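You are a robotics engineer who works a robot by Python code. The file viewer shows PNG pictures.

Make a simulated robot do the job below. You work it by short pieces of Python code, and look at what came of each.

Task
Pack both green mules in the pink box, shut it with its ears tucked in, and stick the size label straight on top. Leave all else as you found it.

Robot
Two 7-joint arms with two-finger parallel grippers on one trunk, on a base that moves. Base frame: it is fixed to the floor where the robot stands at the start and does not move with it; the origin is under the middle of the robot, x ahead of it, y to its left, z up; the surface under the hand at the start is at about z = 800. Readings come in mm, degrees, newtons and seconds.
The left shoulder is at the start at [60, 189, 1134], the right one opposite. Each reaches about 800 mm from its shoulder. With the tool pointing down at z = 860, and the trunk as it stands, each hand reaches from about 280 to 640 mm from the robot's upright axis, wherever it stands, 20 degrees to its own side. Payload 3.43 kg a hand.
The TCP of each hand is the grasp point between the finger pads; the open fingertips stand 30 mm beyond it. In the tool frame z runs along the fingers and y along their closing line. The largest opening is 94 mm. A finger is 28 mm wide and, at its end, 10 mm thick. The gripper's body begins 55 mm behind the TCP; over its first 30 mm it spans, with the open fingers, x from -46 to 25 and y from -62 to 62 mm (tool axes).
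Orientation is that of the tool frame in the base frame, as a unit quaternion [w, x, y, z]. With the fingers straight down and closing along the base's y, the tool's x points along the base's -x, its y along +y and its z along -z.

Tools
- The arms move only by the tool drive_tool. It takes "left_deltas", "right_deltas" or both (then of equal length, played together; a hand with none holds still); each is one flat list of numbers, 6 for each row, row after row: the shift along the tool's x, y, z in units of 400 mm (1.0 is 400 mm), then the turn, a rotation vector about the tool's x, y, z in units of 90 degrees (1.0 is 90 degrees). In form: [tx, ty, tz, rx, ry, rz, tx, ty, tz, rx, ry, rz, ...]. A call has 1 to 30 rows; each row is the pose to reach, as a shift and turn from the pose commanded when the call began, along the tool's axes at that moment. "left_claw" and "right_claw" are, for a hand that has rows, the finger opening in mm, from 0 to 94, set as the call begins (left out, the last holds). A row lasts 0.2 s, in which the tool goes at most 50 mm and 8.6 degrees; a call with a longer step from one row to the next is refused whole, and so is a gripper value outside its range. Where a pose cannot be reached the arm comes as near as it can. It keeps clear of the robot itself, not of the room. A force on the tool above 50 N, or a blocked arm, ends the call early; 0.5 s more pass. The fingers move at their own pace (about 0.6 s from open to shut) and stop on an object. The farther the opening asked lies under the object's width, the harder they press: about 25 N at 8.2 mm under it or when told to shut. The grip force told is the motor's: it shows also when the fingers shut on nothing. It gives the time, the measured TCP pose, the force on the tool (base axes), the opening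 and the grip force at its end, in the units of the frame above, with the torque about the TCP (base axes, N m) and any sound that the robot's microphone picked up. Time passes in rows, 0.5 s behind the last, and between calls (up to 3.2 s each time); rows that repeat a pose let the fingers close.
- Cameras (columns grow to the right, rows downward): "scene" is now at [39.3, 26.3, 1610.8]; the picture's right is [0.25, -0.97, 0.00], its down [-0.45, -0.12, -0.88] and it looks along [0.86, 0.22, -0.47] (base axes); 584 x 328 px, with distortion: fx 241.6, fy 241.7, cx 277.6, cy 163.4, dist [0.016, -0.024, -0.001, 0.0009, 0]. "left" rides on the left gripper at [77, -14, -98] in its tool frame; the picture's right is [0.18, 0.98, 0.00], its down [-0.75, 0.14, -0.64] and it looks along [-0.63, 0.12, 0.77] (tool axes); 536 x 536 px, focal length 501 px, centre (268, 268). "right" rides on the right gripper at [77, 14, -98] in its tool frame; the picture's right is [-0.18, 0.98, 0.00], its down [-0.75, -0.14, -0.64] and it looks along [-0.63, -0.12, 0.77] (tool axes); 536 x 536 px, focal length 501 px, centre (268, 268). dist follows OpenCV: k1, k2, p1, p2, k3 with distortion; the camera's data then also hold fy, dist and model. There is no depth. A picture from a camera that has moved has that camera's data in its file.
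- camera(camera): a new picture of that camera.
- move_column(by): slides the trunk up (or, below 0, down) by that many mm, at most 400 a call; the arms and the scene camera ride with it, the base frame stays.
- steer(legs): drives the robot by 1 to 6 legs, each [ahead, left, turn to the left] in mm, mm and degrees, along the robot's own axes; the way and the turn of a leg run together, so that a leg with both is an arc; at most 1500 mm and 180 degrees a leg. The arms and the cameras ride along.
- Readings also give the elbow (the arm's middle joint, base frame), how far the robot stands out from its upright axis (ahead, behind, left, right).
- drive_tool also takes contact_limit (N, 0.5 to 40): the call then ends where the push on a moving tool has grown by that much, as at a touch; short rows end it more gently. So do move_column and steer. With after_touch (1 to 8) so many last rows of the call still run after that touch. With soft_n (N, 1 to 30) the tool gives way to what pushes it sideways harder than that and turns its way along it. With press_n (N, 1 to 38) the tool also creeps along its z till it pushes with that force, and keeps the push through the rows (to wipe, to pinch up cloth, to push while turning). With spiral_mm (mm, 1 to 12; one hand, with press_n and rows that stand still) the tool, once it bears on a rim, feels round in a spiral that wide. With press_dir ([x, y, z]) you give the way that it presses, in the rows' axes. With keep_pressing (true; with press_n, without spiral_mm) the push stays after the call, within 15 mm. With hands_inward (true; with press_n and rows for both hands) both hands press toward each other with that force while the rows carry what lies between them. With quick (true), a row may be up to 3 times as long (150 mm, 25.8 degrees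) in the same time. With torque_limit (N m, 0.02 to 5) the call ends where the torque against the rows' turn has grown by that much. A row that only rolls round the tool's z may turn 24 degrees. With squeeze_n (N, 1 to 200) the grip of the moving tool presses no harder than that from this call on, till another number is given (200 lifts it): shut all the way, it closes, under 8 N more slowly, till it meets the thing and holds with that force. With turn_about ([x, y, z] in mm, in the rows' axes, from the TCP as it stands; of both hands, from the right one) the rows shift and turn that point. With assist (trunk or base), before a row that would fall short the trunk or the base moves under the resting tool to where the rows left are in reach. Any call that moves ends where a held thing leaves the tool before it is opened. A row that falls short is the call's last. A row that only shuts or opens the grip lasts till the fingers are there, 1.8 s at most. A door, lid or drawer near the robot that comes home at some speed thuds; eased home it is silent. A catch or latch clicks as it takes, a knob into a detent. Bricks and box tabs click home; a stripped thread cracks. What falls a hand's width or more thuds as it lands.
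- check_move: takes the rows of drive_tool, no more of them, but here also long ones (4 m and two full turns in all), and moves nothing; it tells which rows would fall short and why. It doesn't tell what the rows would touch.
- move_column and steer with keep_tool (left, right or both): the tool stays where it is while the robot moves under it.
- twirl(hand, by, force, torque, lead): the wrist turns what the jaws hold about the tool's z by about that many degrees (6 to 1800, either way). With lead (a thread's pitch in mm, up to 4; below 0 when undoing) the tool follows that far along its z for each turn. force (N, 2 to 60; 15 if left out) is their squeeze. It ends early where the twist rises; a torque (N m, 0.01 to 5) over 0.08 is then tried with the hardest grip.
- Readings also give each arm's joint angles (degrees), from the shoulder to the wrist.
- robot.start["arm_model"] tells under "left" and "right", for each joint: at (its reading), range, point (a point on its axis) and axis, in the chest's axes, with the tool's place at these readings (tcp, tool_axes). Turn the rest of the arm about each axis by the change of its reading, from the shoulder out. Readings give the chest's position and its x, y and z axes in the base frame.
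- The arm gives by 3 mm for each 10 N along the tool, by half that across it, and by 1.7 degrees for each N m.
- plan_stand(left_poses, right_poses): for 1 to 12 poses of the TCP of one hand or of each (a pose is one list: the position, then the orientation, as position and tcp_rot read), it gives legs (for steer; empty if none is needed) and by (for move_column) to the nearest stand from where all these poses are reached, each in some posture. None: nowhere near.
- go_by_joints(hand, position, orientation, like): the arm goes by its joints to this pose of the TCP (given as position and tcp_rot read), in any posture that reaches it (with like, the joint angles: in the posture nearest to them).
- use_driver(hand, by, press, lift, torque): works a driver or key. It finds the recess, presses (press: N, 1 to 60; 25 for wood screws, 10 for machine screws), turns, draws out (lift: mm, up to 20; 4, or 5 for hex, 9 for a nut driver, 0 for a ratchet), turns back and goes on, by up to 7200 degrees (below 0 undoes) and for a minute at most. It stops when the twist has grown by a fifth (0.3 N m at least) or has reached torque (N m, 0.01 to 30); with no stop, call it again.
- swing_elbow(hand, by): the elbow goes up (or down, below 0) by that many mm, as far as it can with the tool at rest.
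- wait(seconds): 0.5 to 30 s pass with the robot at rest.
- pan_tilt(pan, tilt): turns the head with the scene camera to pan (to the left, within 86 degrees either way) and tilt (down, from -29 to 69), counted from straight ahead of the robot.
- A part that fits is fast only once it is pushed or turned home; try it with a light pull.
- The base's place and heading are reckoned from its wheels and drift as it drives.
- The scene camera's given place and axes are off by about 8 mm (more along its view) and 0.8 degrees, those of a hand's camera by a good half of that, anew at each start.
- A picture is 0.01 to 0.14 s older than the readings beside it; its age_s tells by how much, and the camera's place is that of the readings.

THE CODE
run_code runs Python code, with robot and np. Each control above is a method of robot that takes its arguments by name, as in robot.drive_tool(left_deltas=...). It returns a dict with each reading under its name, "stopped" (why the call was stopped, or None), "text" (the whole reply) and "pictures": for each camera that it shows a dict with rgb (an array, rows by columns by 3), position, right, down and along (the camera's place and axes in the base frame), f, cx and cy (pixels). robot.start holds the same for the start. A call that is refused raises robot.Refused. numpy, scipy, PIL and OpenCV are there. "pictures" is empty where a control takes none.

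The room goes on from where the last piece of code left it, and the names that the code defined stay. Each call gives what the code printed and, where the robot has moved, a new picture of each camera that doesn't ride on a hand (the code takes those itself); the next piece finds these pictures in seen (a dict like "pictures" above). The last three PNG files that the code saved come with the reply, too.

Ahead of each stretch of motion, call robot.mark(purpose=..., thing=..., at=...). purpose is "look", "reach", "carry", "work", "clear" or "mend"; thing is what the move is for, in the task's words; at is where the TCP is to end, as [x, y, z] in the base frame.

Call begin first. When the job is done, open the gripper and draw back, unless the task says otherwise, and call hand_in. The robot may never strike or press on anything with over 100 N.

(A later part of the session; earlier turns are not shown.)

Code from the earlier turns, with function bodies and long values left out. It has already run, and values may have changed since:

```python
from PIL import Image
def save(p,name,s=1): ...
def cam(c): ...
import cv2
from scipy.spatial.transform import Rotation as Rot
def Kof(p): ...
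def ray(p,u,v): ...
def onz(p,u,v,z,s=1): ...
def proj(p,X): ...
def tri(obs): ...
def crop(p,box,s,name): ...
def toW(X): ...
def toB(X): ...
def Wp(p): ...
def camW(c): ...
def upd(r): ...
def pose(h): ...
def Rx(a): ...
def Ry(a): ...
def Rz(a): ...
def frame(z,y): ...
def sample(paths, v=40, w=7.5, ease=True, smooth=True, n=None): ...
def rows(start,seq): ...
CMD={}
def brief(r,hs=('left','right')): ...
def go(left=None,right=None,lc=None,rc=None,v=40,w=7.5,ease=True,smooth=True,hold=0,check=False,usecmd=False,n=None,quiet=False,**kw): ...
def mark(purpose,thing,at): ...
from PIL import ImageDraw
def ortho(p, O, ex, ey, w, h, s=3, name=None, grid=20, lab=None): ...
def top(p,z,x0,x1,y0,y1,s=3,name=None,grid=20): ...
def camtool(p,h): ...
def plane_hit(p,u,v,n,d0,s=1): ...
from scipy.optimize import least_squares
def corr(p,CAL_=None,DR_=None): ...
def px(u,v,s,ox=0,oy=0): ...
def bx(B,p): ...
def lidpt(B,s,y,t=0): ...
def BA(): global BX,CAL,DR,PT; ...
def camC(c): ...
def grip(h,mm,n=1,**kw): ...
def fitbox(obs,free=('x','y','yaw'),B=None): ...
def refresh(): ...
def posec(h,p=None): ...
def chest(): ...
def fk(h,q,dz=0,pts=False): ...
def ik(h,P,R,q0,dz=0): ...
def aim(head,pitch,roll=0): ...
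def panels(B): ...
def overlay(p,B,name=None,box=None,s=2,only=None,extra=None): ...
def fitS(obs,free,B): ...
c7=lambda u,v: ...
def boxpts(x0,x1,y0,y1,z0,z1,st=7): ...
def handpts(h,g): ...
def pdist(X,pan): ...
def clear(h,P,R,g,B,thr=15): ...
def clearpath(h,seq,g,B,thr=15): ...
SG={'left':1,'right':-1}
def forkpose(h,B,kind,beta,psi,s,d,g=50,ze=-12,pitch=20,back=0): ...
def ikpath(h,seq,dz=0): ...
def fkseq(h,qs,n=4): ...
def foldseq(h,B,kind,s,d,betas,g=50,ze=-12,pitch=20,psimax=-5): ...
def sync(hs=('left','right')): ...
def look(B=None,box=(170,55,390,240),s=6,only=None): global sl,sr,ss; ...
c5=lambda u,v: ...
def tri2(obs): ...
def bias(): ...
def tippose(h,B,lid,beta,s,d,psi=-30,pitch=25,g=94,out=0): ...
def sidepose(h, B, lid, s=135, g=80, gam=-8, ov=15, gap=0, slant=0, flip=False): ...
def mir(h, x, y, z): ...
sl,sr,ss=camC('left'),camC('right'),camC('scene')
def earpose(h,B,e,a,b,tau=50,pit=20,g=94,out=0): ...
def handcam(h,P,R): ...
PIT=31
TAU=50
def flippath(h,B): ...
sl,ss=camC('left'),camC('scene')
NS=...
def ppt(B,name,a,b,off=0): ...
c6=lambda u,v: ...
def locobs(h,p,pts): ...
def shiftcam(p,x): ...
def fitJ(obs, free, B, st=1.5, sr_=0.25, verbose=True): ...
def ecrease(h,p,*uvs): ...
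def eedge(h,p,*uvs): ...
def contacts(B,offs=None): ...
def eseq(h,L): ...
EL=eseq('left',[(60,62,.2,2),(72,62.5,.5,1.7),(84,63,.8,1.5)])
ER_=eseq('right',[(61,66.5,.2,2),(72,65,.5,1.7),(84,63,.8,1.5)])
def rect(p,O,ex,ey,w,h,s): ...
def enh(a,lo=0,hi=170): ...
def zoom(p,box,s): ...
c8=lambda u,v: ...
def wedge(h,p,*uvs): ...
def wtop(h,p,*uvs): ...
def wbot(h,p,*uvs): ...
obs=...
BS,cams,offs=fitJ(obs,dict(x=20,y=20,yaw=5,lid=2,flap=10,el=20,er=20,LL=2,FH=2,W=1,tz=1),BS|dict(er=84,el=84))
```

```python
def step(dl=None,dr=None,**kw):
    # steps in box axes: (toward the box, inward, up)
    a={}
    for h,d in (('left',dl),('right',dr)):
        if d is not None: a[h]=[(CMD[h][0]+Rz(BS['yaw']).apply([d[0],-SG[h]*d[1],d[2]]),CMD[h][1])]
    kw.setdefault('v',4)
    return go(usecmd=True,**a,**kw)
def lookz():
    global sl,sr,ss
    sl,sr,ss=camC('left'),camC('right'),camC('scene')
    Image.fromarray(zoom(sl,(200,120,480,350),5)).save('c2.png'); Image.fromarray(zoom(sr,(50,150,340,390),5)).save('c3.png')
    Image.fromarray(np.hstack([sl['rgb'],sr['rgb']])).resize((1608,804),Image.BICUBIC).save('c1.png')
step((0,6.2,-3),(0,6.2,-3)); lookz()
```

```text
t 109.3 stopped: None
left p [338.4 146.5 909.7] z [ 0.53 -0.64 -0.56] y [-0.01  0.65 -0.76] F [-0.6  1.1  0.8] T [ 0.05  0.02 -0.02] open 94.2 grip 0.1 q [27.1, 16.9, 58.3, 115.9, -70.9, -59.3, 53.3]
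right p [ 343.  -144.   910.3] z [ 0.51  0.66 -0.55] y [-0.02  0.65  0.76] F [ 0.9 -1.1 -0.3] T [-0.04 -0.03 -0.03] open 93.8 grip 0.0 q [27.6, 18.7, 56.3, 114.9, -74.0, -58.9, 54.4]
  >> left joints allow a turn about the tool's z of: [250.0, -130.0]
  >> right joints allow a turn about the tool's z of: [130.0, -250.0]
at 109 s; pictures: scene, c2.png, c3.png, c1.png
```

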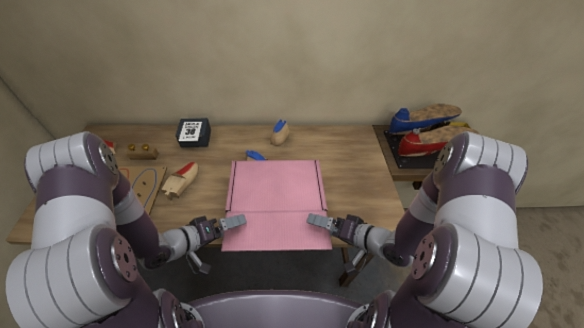

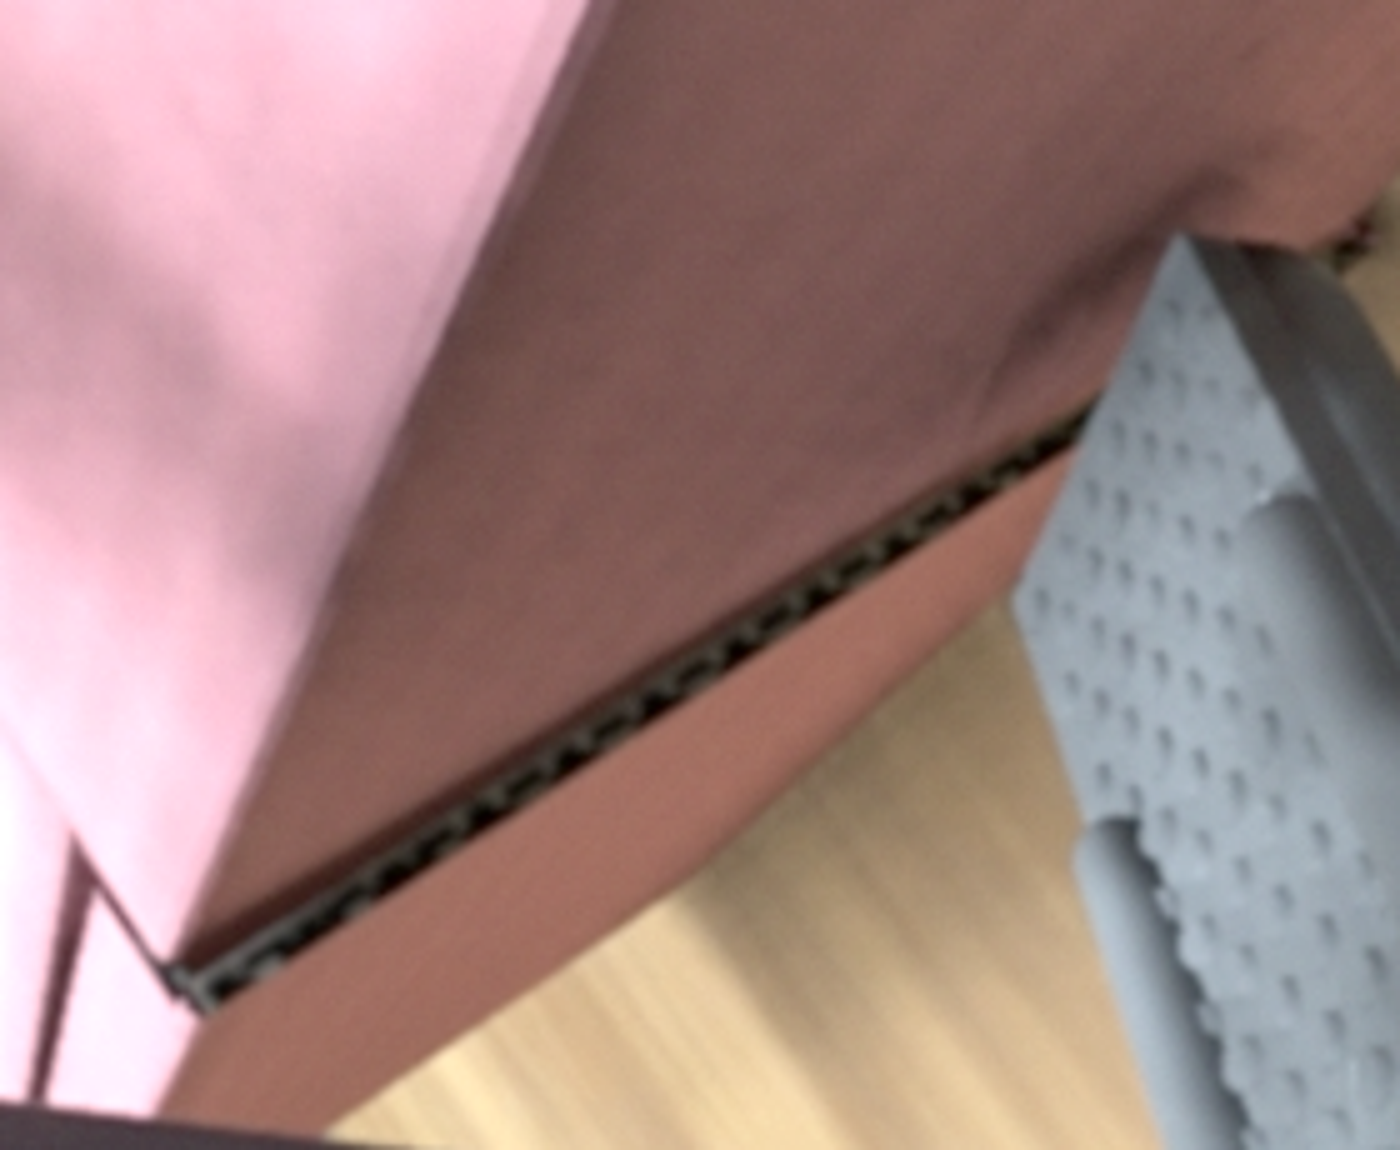

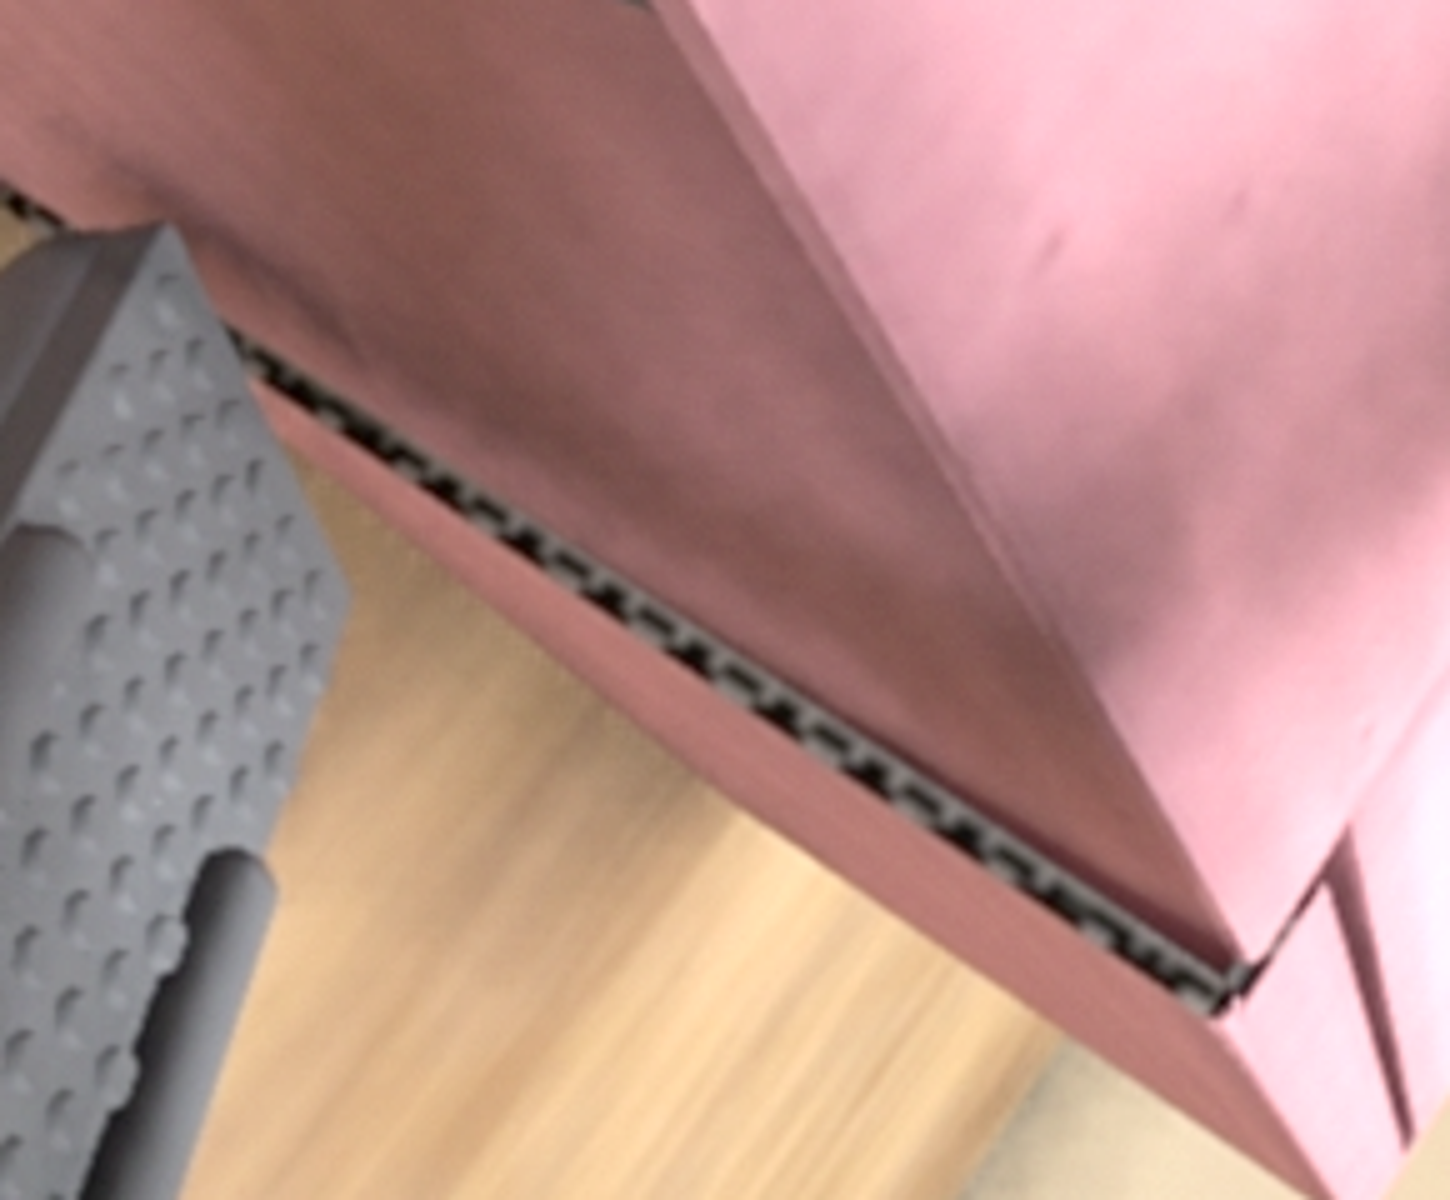

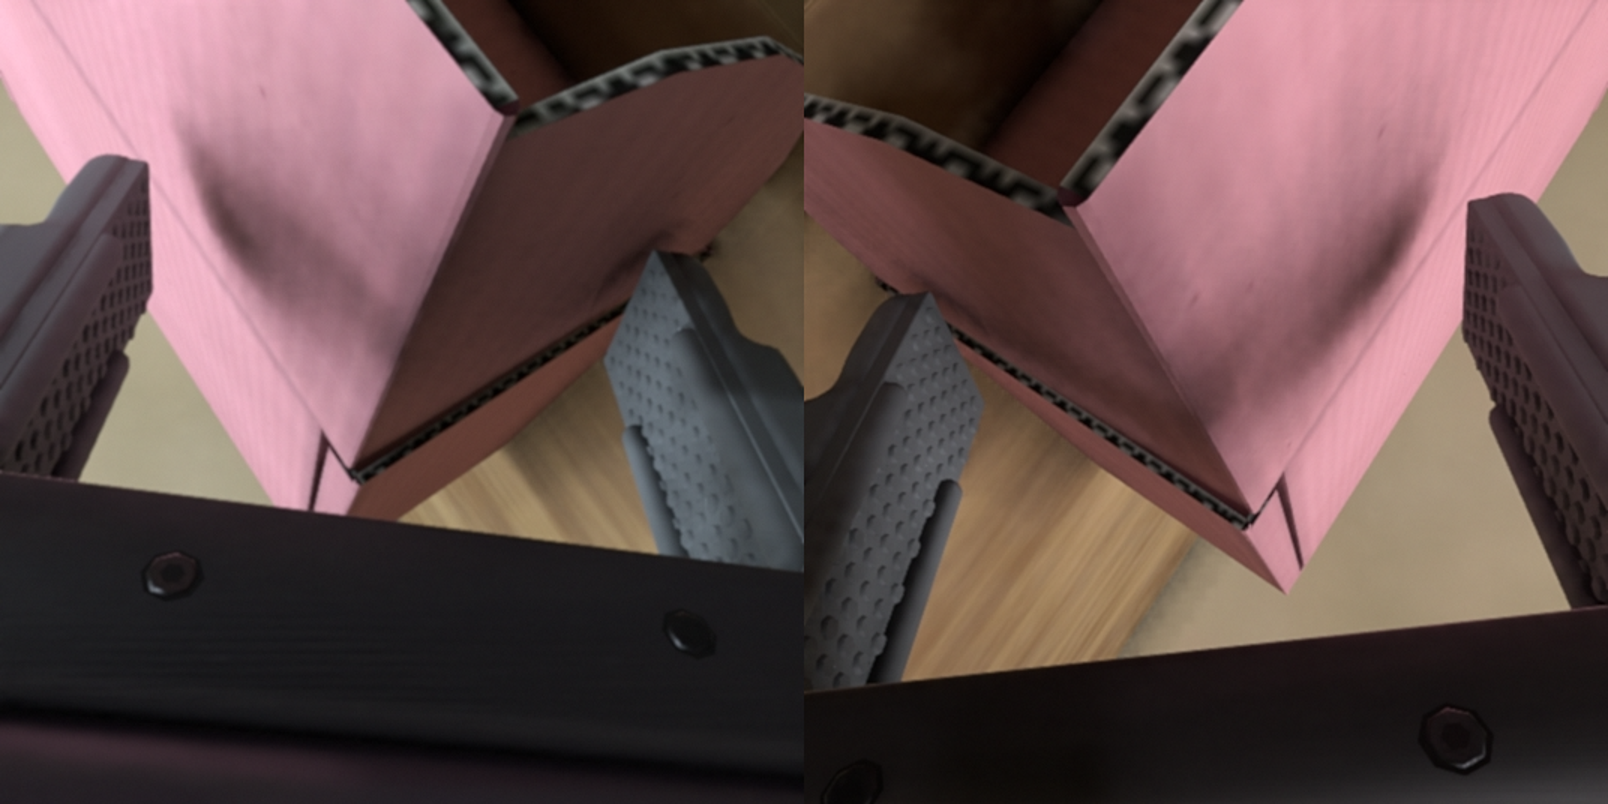

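```python
def slotview(name='o1.png'):
    out=[]
    for h,p in (('left',sl),('right',sr)):
        p=shiftcam(p,offs[h]); sg=SG[h]; G=Rz(BS['yaw'])
        O=bx(BS,[0,sg*(BS['W']-12),122]); q=dict(p,rgb=enh(p['rgb'],0,140))
        # columns: downward along the edge, rows: outward
        a,b=np.meshgrid(np.arange(124*12)/12,np.arange(18*24)/24)
        X=O+a[...,None]*np.array([0,0,-1.])+b[...,None]*G.apply([0,sg,0])
        uv=proj(q,X.reshape(-1,3)).reshape(*a.shape,2).astype(np.float32)
        im=Image.fromarray(cv2.remap(q['rgb'],uv[...,0],uv[...,1],cv2.INTER_CUBIC)); d=ImageDraw.Draw(im,'RGBA')
        for t in range(0,18,2): d.line([(0,t*24),(124*12,t*24)],fill=(0,255,255,50)); d.text((2,t*24),str(t-12),fill=(255,255,0))
        for t in range(2,124,20): d.text((t*12,2),str(122-t),fill=(255,255,0))
        out.append(np.array(im)); c=G.inv().apply(p['position']-bx(BS,[0,sg*BS['W'],0])); print(h,'camera rel. to wall edge',c.round(1))
    Image.fromarray(np.vstack(out)).save(name)
slotview()
```

```text
left camera rel. to wall edge [-163.9   19.   150.9]
right camera rel. to wall edge [-159.1  -11.6  143. ]
at 109 s; pictures: o1.png
```

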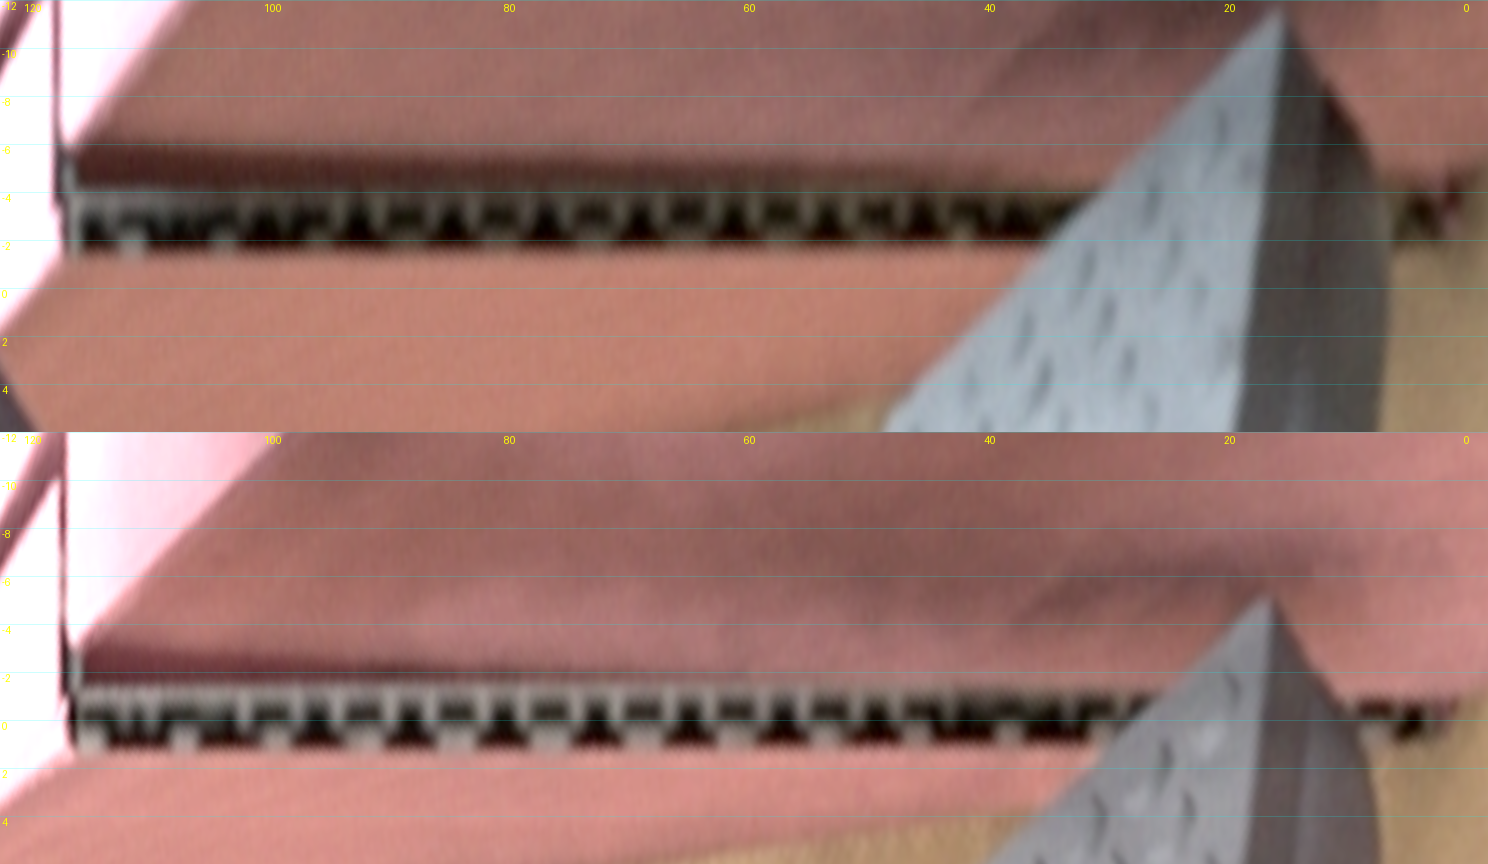

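```python
step((0,1.1,-6),(0,1.7,-6)); lookz(); slotview('c2.png')
import os; os.remove('c3.png')
```

```text
t 110.3 stopped: None
left p [336.5 145.1 902.8] z [ 0.53 -0.64 -0.56] y [-0.01  0.65 -0.76] F [-0.6  1.  -0.3] T [0.02 0.04 0.03] open 94.2 grip 0.0 q [27.0, 17.9, 59.0, 115.0, -70.4, -59.6, 52.6]
right p [ 341.1 -142.   904.8] z [ 0.51  0.66 -0.55] y [-0.02  0.65  0.76] F [-0.4 -0.2  0.3] T [-0.04  0.   -0.02] open 93.8 grip 0.1 q [27.2, 19.7, 57.2, 114.0, -73.1, -59.3, 53.3]
  >> left joints allow a turn about the tool's z of: [240.0, -130.0]
  >> right joints allow a turn about the tool's z of: [130.0, -250.0]
left camera rel. to wall edge [-164.7   18.2  146.7]
right camera rel. to wall edge [-160.8   -8.4  137.5]
at 110 s; pictures: scene, c1.png, c2.png
```

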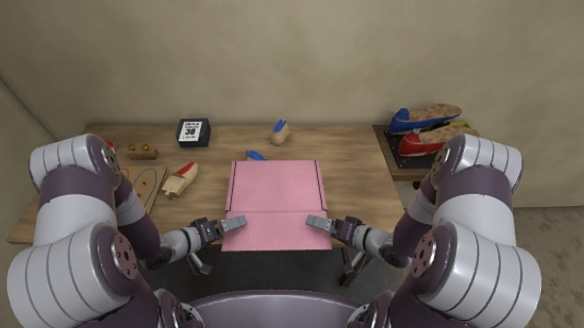

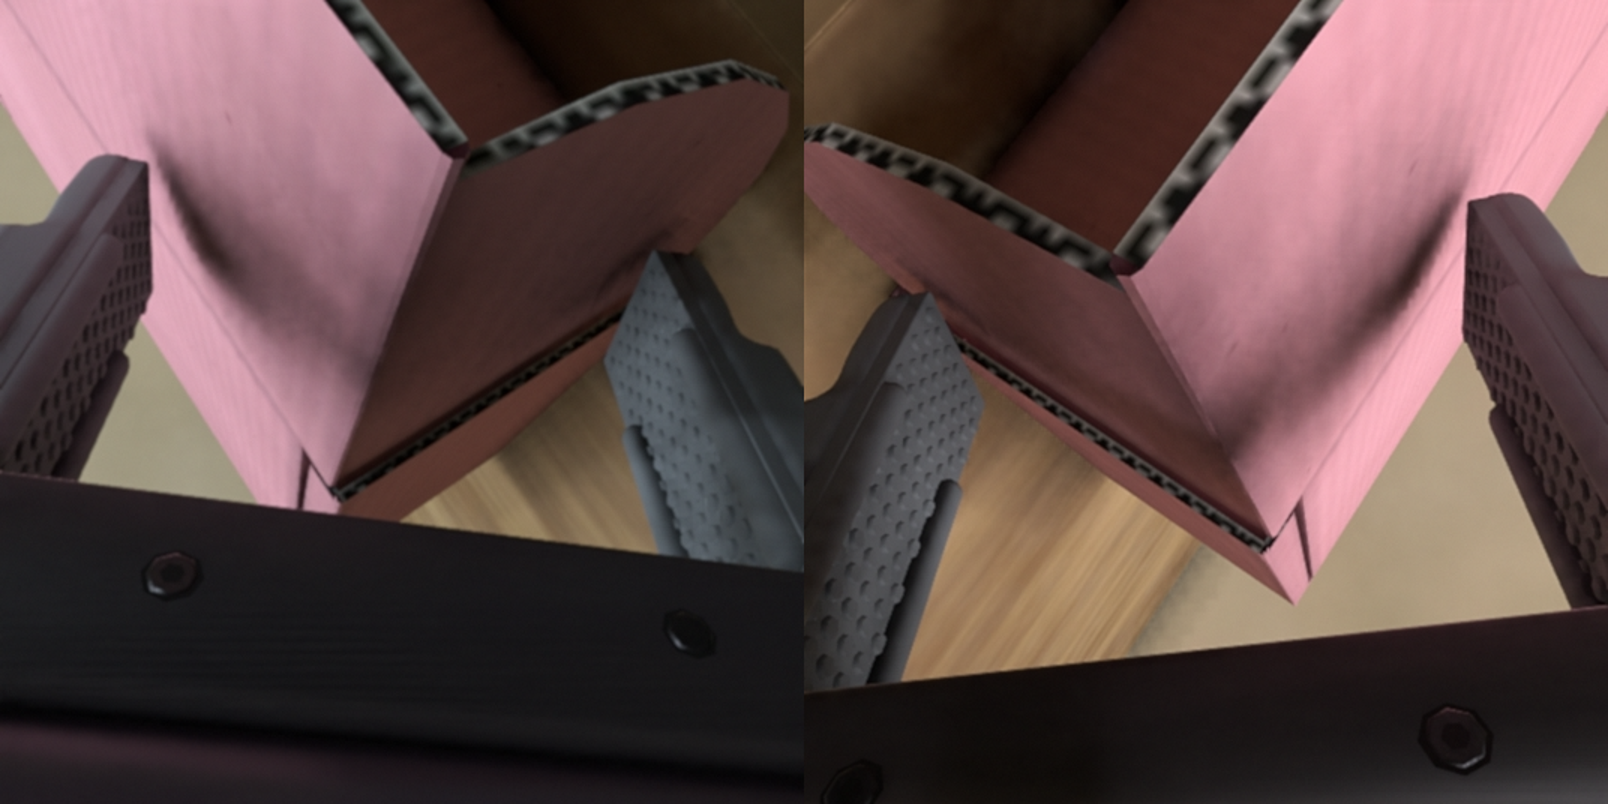

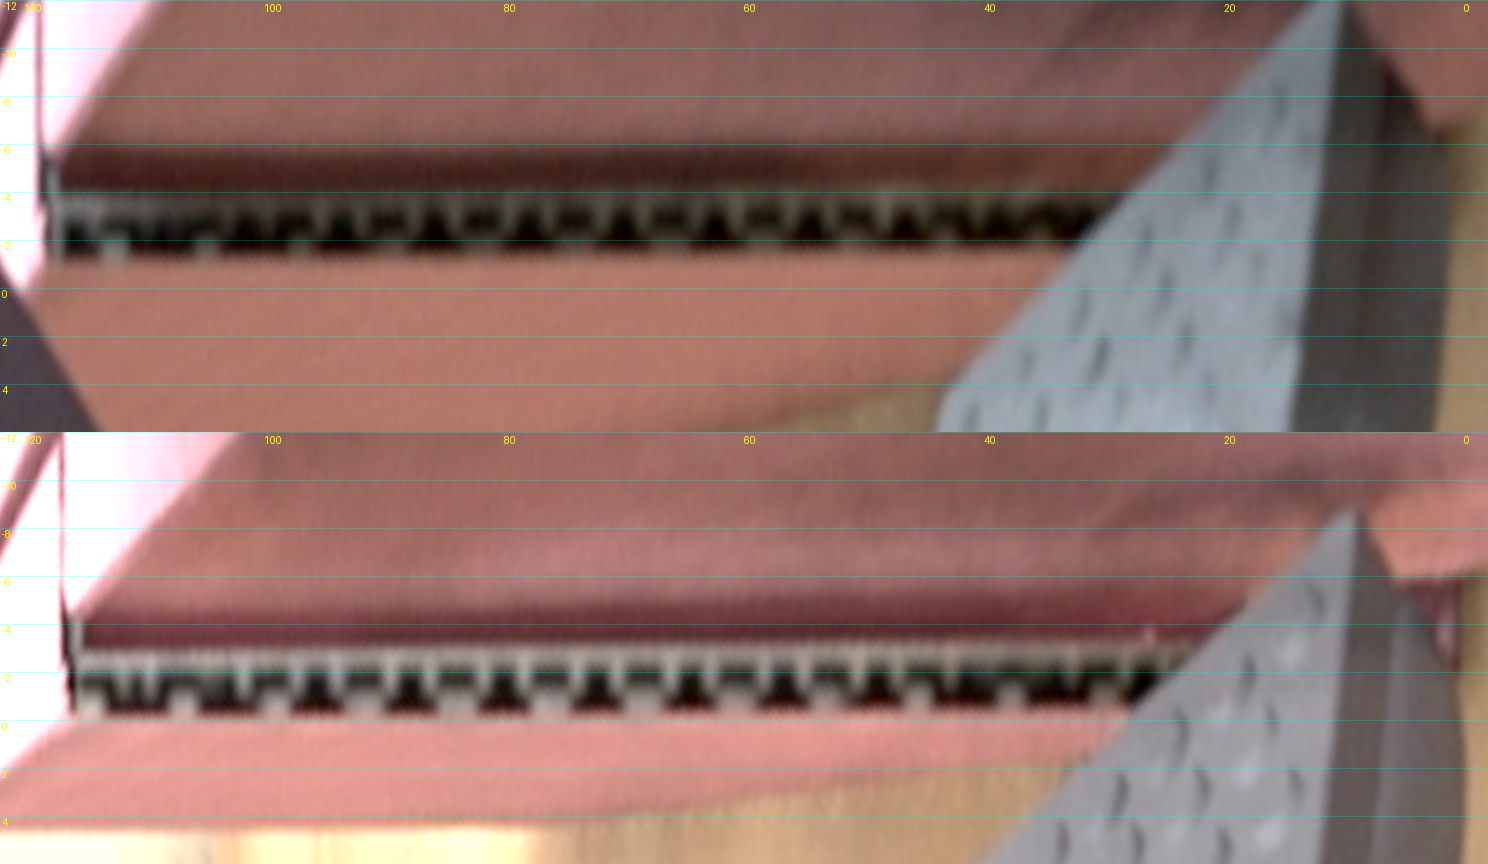

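```python
step((0,0,-11),(0,-0.4,-11),v=2.5,contact_limit=9); lookz(); slotview('c2.png'); os.remove('c3.png')
```

```text
t 112.0 stopped: stopped in row 6 (left hand): the force on the tool changed by as much as was asked; the commanded pose now lies on the row's line, as far along as the tool got
left p [336.6 145.4 897.5] z [ 0.53 -0.65 -0.55] y [-0.    0.64 -0.77] F [0.1 0.9 3.5] T [-0.18 -0.02  0.01] open 94.2 grip 0.0 q [27.3, 19.8, 59.7, 113.3, -70.6, -60.4, 51.9]
right p [ 341.9 -141.9  897.6] z [ 0.51  0.66 -0.55] y [-0.02  0.65  0.76] F [-0.5 -1.2  1. ] T [0.   0.   0.02] open 93.8 grip 0.0 q [27.4, 21.1, 57.6, 112.8, -73.0, -59.5, 52.8]
  >> left joints allow a turn about the tool's z of: [240.0, -130.0]
  >> right joints allow a turn about the tool's z of: [130.0, -240.0]
  >> stopped in row 6 (left hand): the force on the tool changed by as much as was asked; the commanded pose now lies on the row's line, as far along as the tool got
left camera rel. to wall edge [-164.    19.   137.7]
right camera rel. to wall edge [-160.2  -10.   131.1]
at 112 s; pictures: scene, c1.png, c2.png
```

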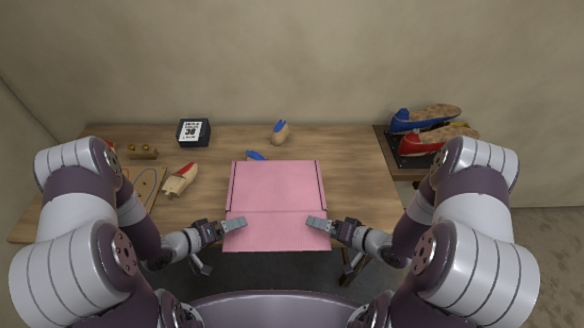

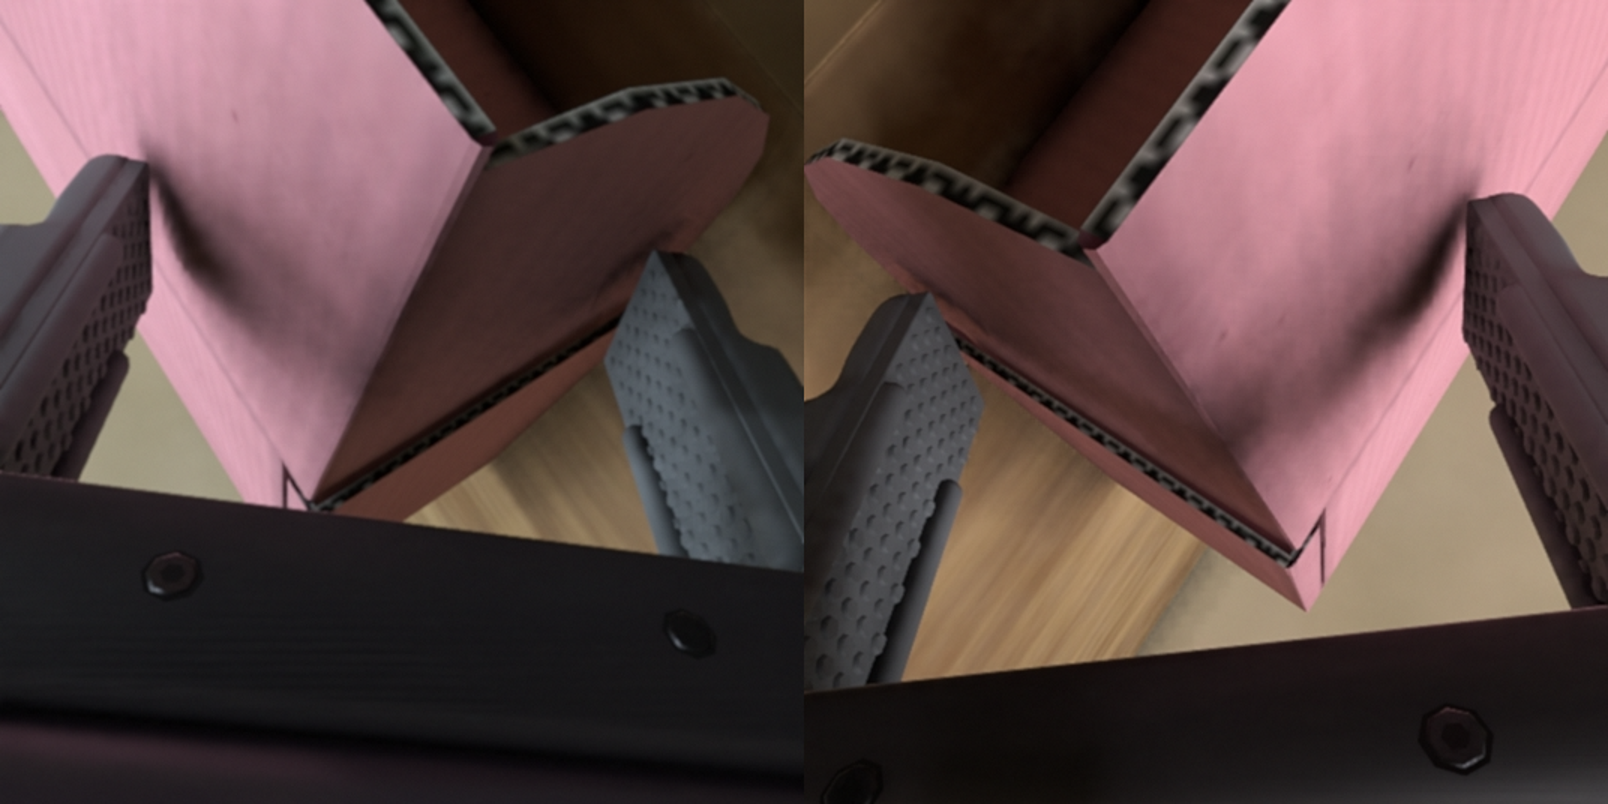

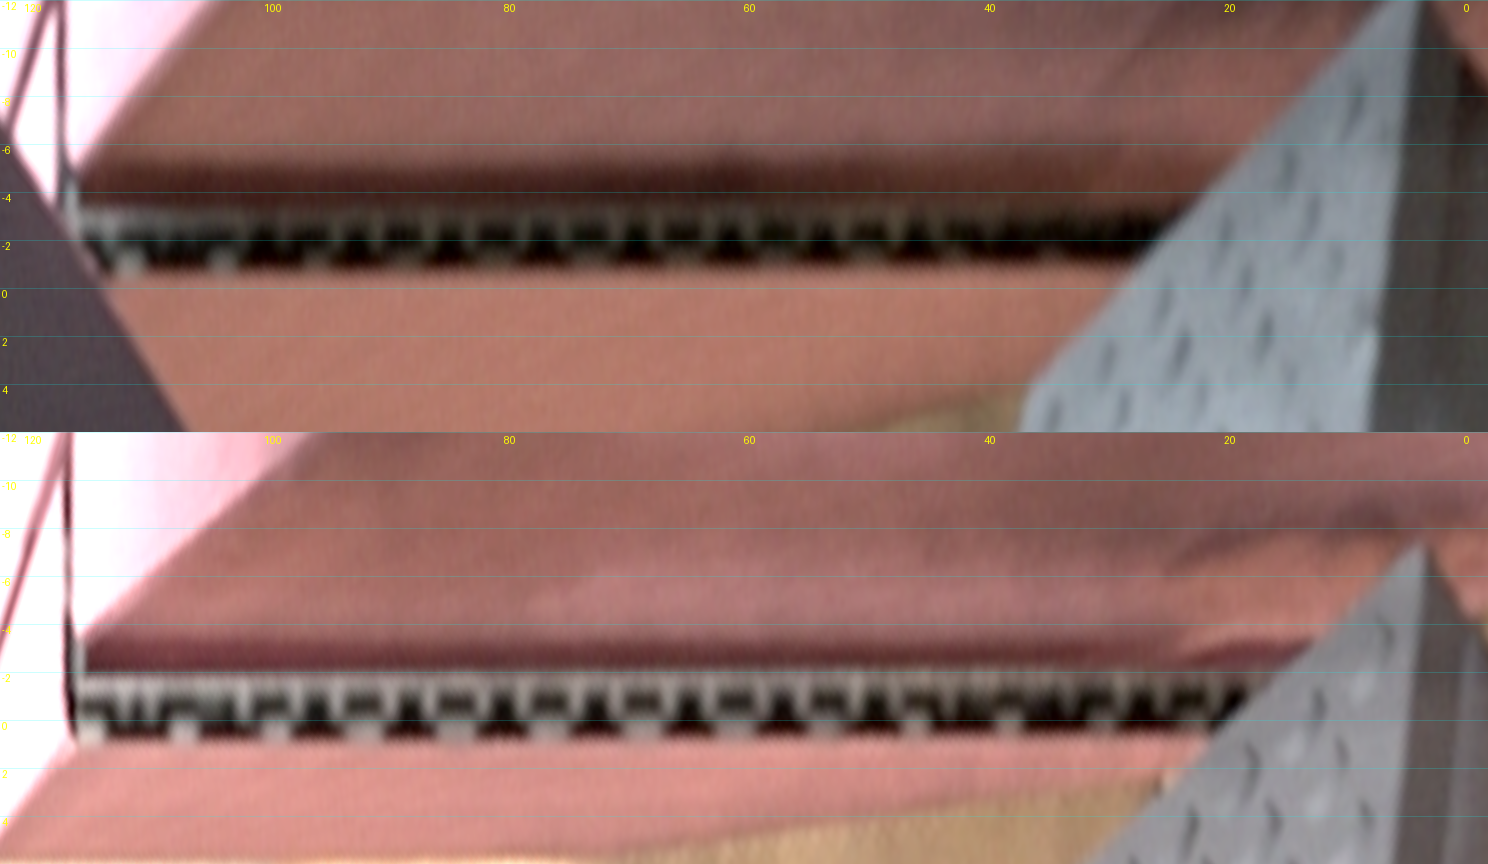

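```python
save(sl,'left.png',2); save(sr,'right.png',2)
def pts15(d,off=0): return {k:((u-off)/1.5*2,v/1.5*2) for k,(u,v) in d.items()}
obs=locobs('left',sl,pts15(dict(ft=(316,514),lc=(284,463),fe=(476,141))))+wedge('left',sl,(608/0.75,330/0.75))+wbot('left',sl,(600/.75,362/.75),(495/.75,458/.75))
obs+=locobs('right',sr,pts15(dict(bt=(1306,611),ft=(1288,567),lc=(1326,508),fe=(1106,243)),804))+wedge('right',sr,((965-804)/.75,352/.75))
crop(ss,(190,170,370,270),8,'c1.png')
B_,cams,offs_=fitJ(obs,dict(x=2,y=2,yaw=.5,lid=1,flap=10),BS)
for h in SG:
    t=ppt(B_,'ear'+h[0],7,108); print(h,'tip x rel. front',Rz(B_['yaw']).inv().apply(t-bx(B_,[0,0,0]))[0].round(1))
```

```text
{'x': 392.5, 'y': 2.3, 'yaw': 0.9, 'lid': -0.1, 'flap': 6.1}
res [ 0.7  1.2 -1.2 -1.8  0.   0.  -0.4  0.1 -0.3  0.2  0.2  0.3 -0.2 -0.5  0.4  0.1 -0.1 -0. ]
{'left': array([-0.8,  0.4,  1.3, -0.1, -0. ,  0.1]), 'right': array([ 0.1, -0.1,  0.9, -0.2,  0.1,  0. ])}
left tip x rel. front 1.8
right tip x rel. front 1.8
at 112 s; pictures: left.png, right.png, c1.png
```

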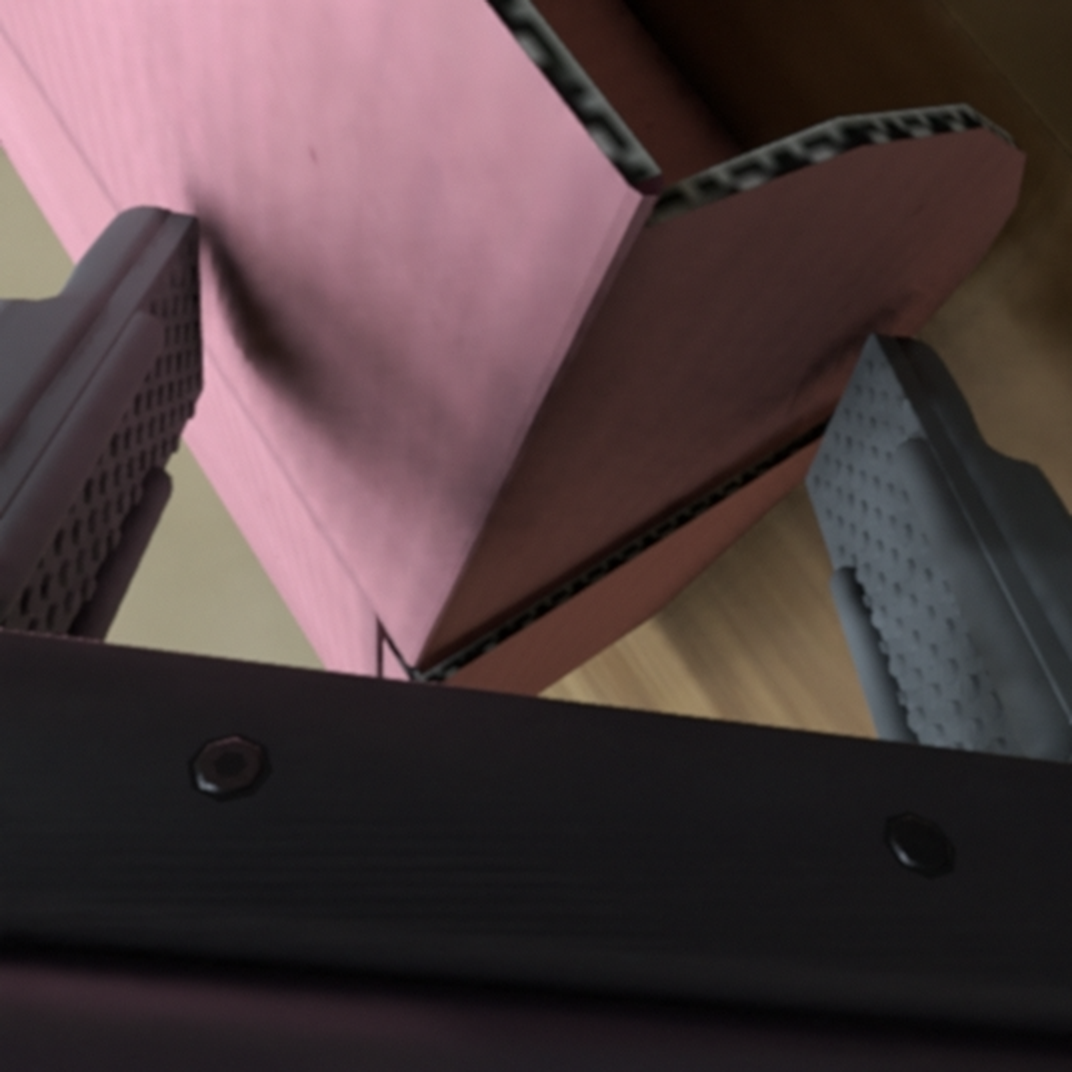

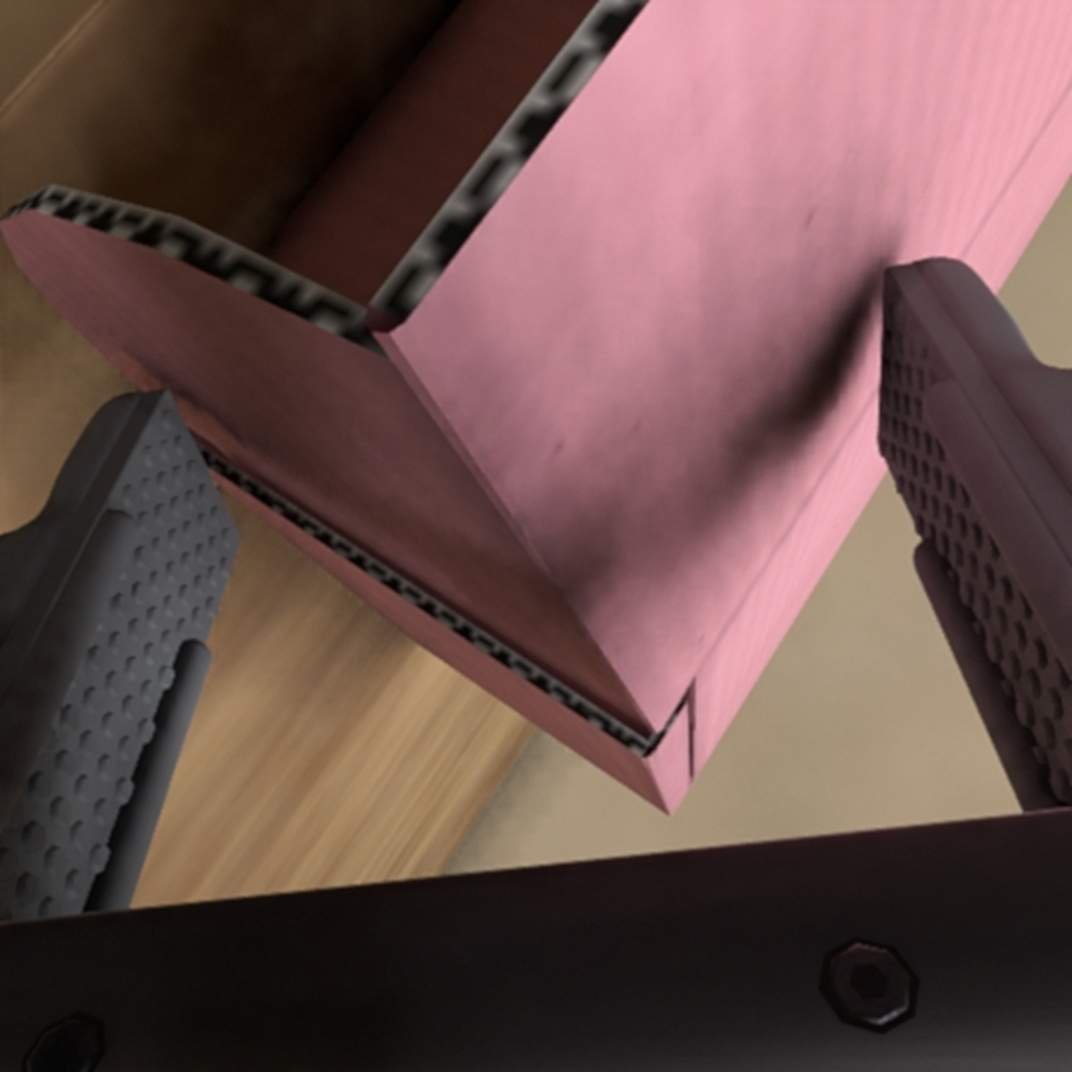

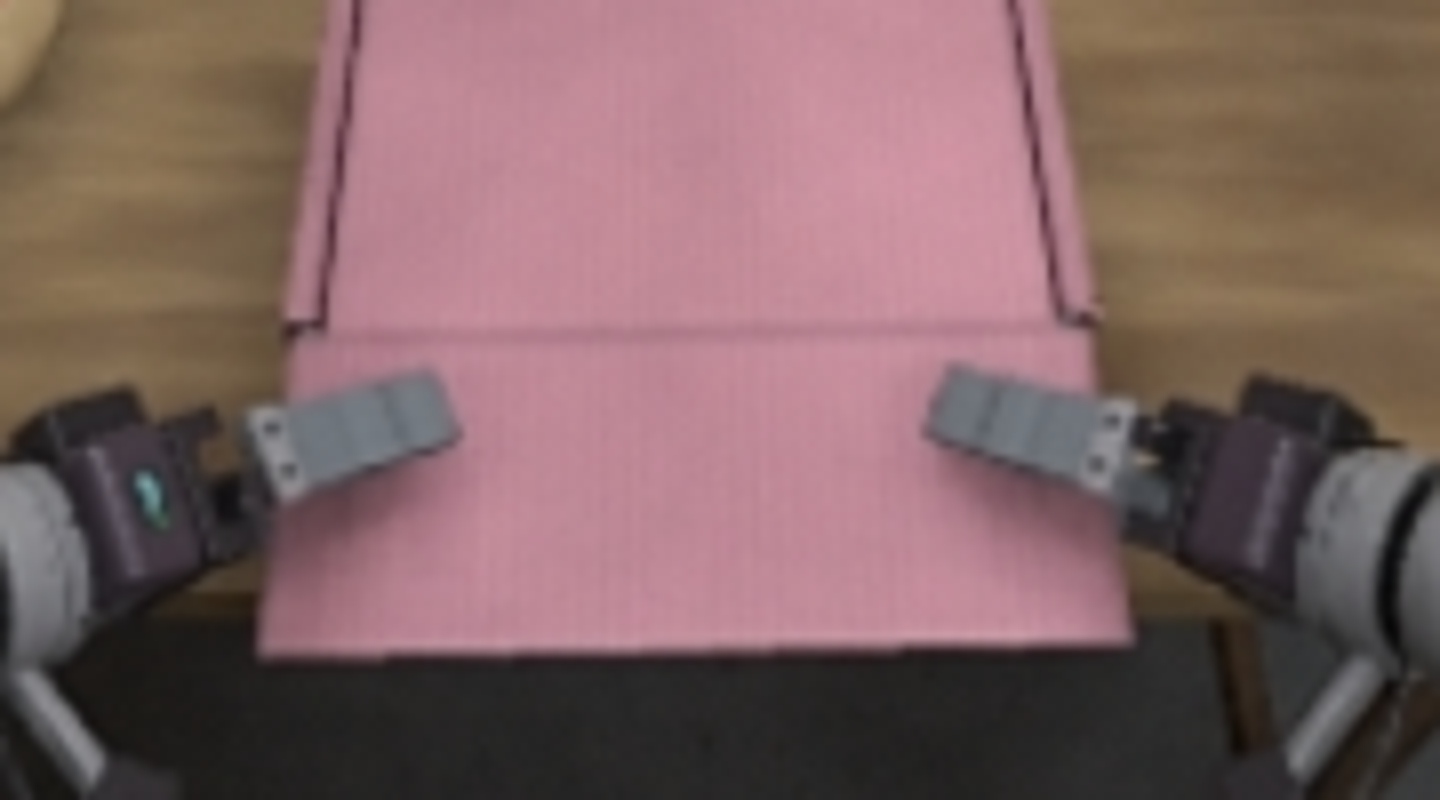

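```python
BS=B_; offs=offs_
def resync():
    for h in SG:
        if h not in CMD: CMD[h]=posec(h)
resync()
step((0,-0.8,0),None,quiet=True)
step((1,0,-6),(1,0,-7),v=2,contact_limit=9); lookz(); slotview('c2.png'); os.remove('c3.png')
```

```text
t 114.1 stopped: None
left p [338.7 146.  892.2] z [ 0.53 -0.65 -0.54] y [-0.    0.64 -0.77] F [-0.4  3.3  5.7] T [-0.2  -0.04 -0.08] open 94.2 grip 0.1 q [27.6, 21.1, 60.0, 112.1, -70.7, -60.5, 51.4]
right p [ 340.6 -142.9  890.9] z [ 0.51  0.67 -0.54] y [-0.02  0.64  0.77] F [ 0.3 -3.4  6.1] T [ 0.08 -0.07  0.04] open 93.8 grip 0.2 q [27.6, 22.6, 57.9, 111.4, -73.2, -59.8, 52.5]
  >> left joints allow a turn about the tool's z of: [240.0, -130.0]
  >> right joints allow a turn about the tool's z of: [130.0, -240.0]
left camera rel. to wall edge [-164.4   22.5  133.7]
right camera rel. to wall edge [-161.2  -11.2  126.5]
at 114 s; pictures: scene, c1.png, c2.png
```

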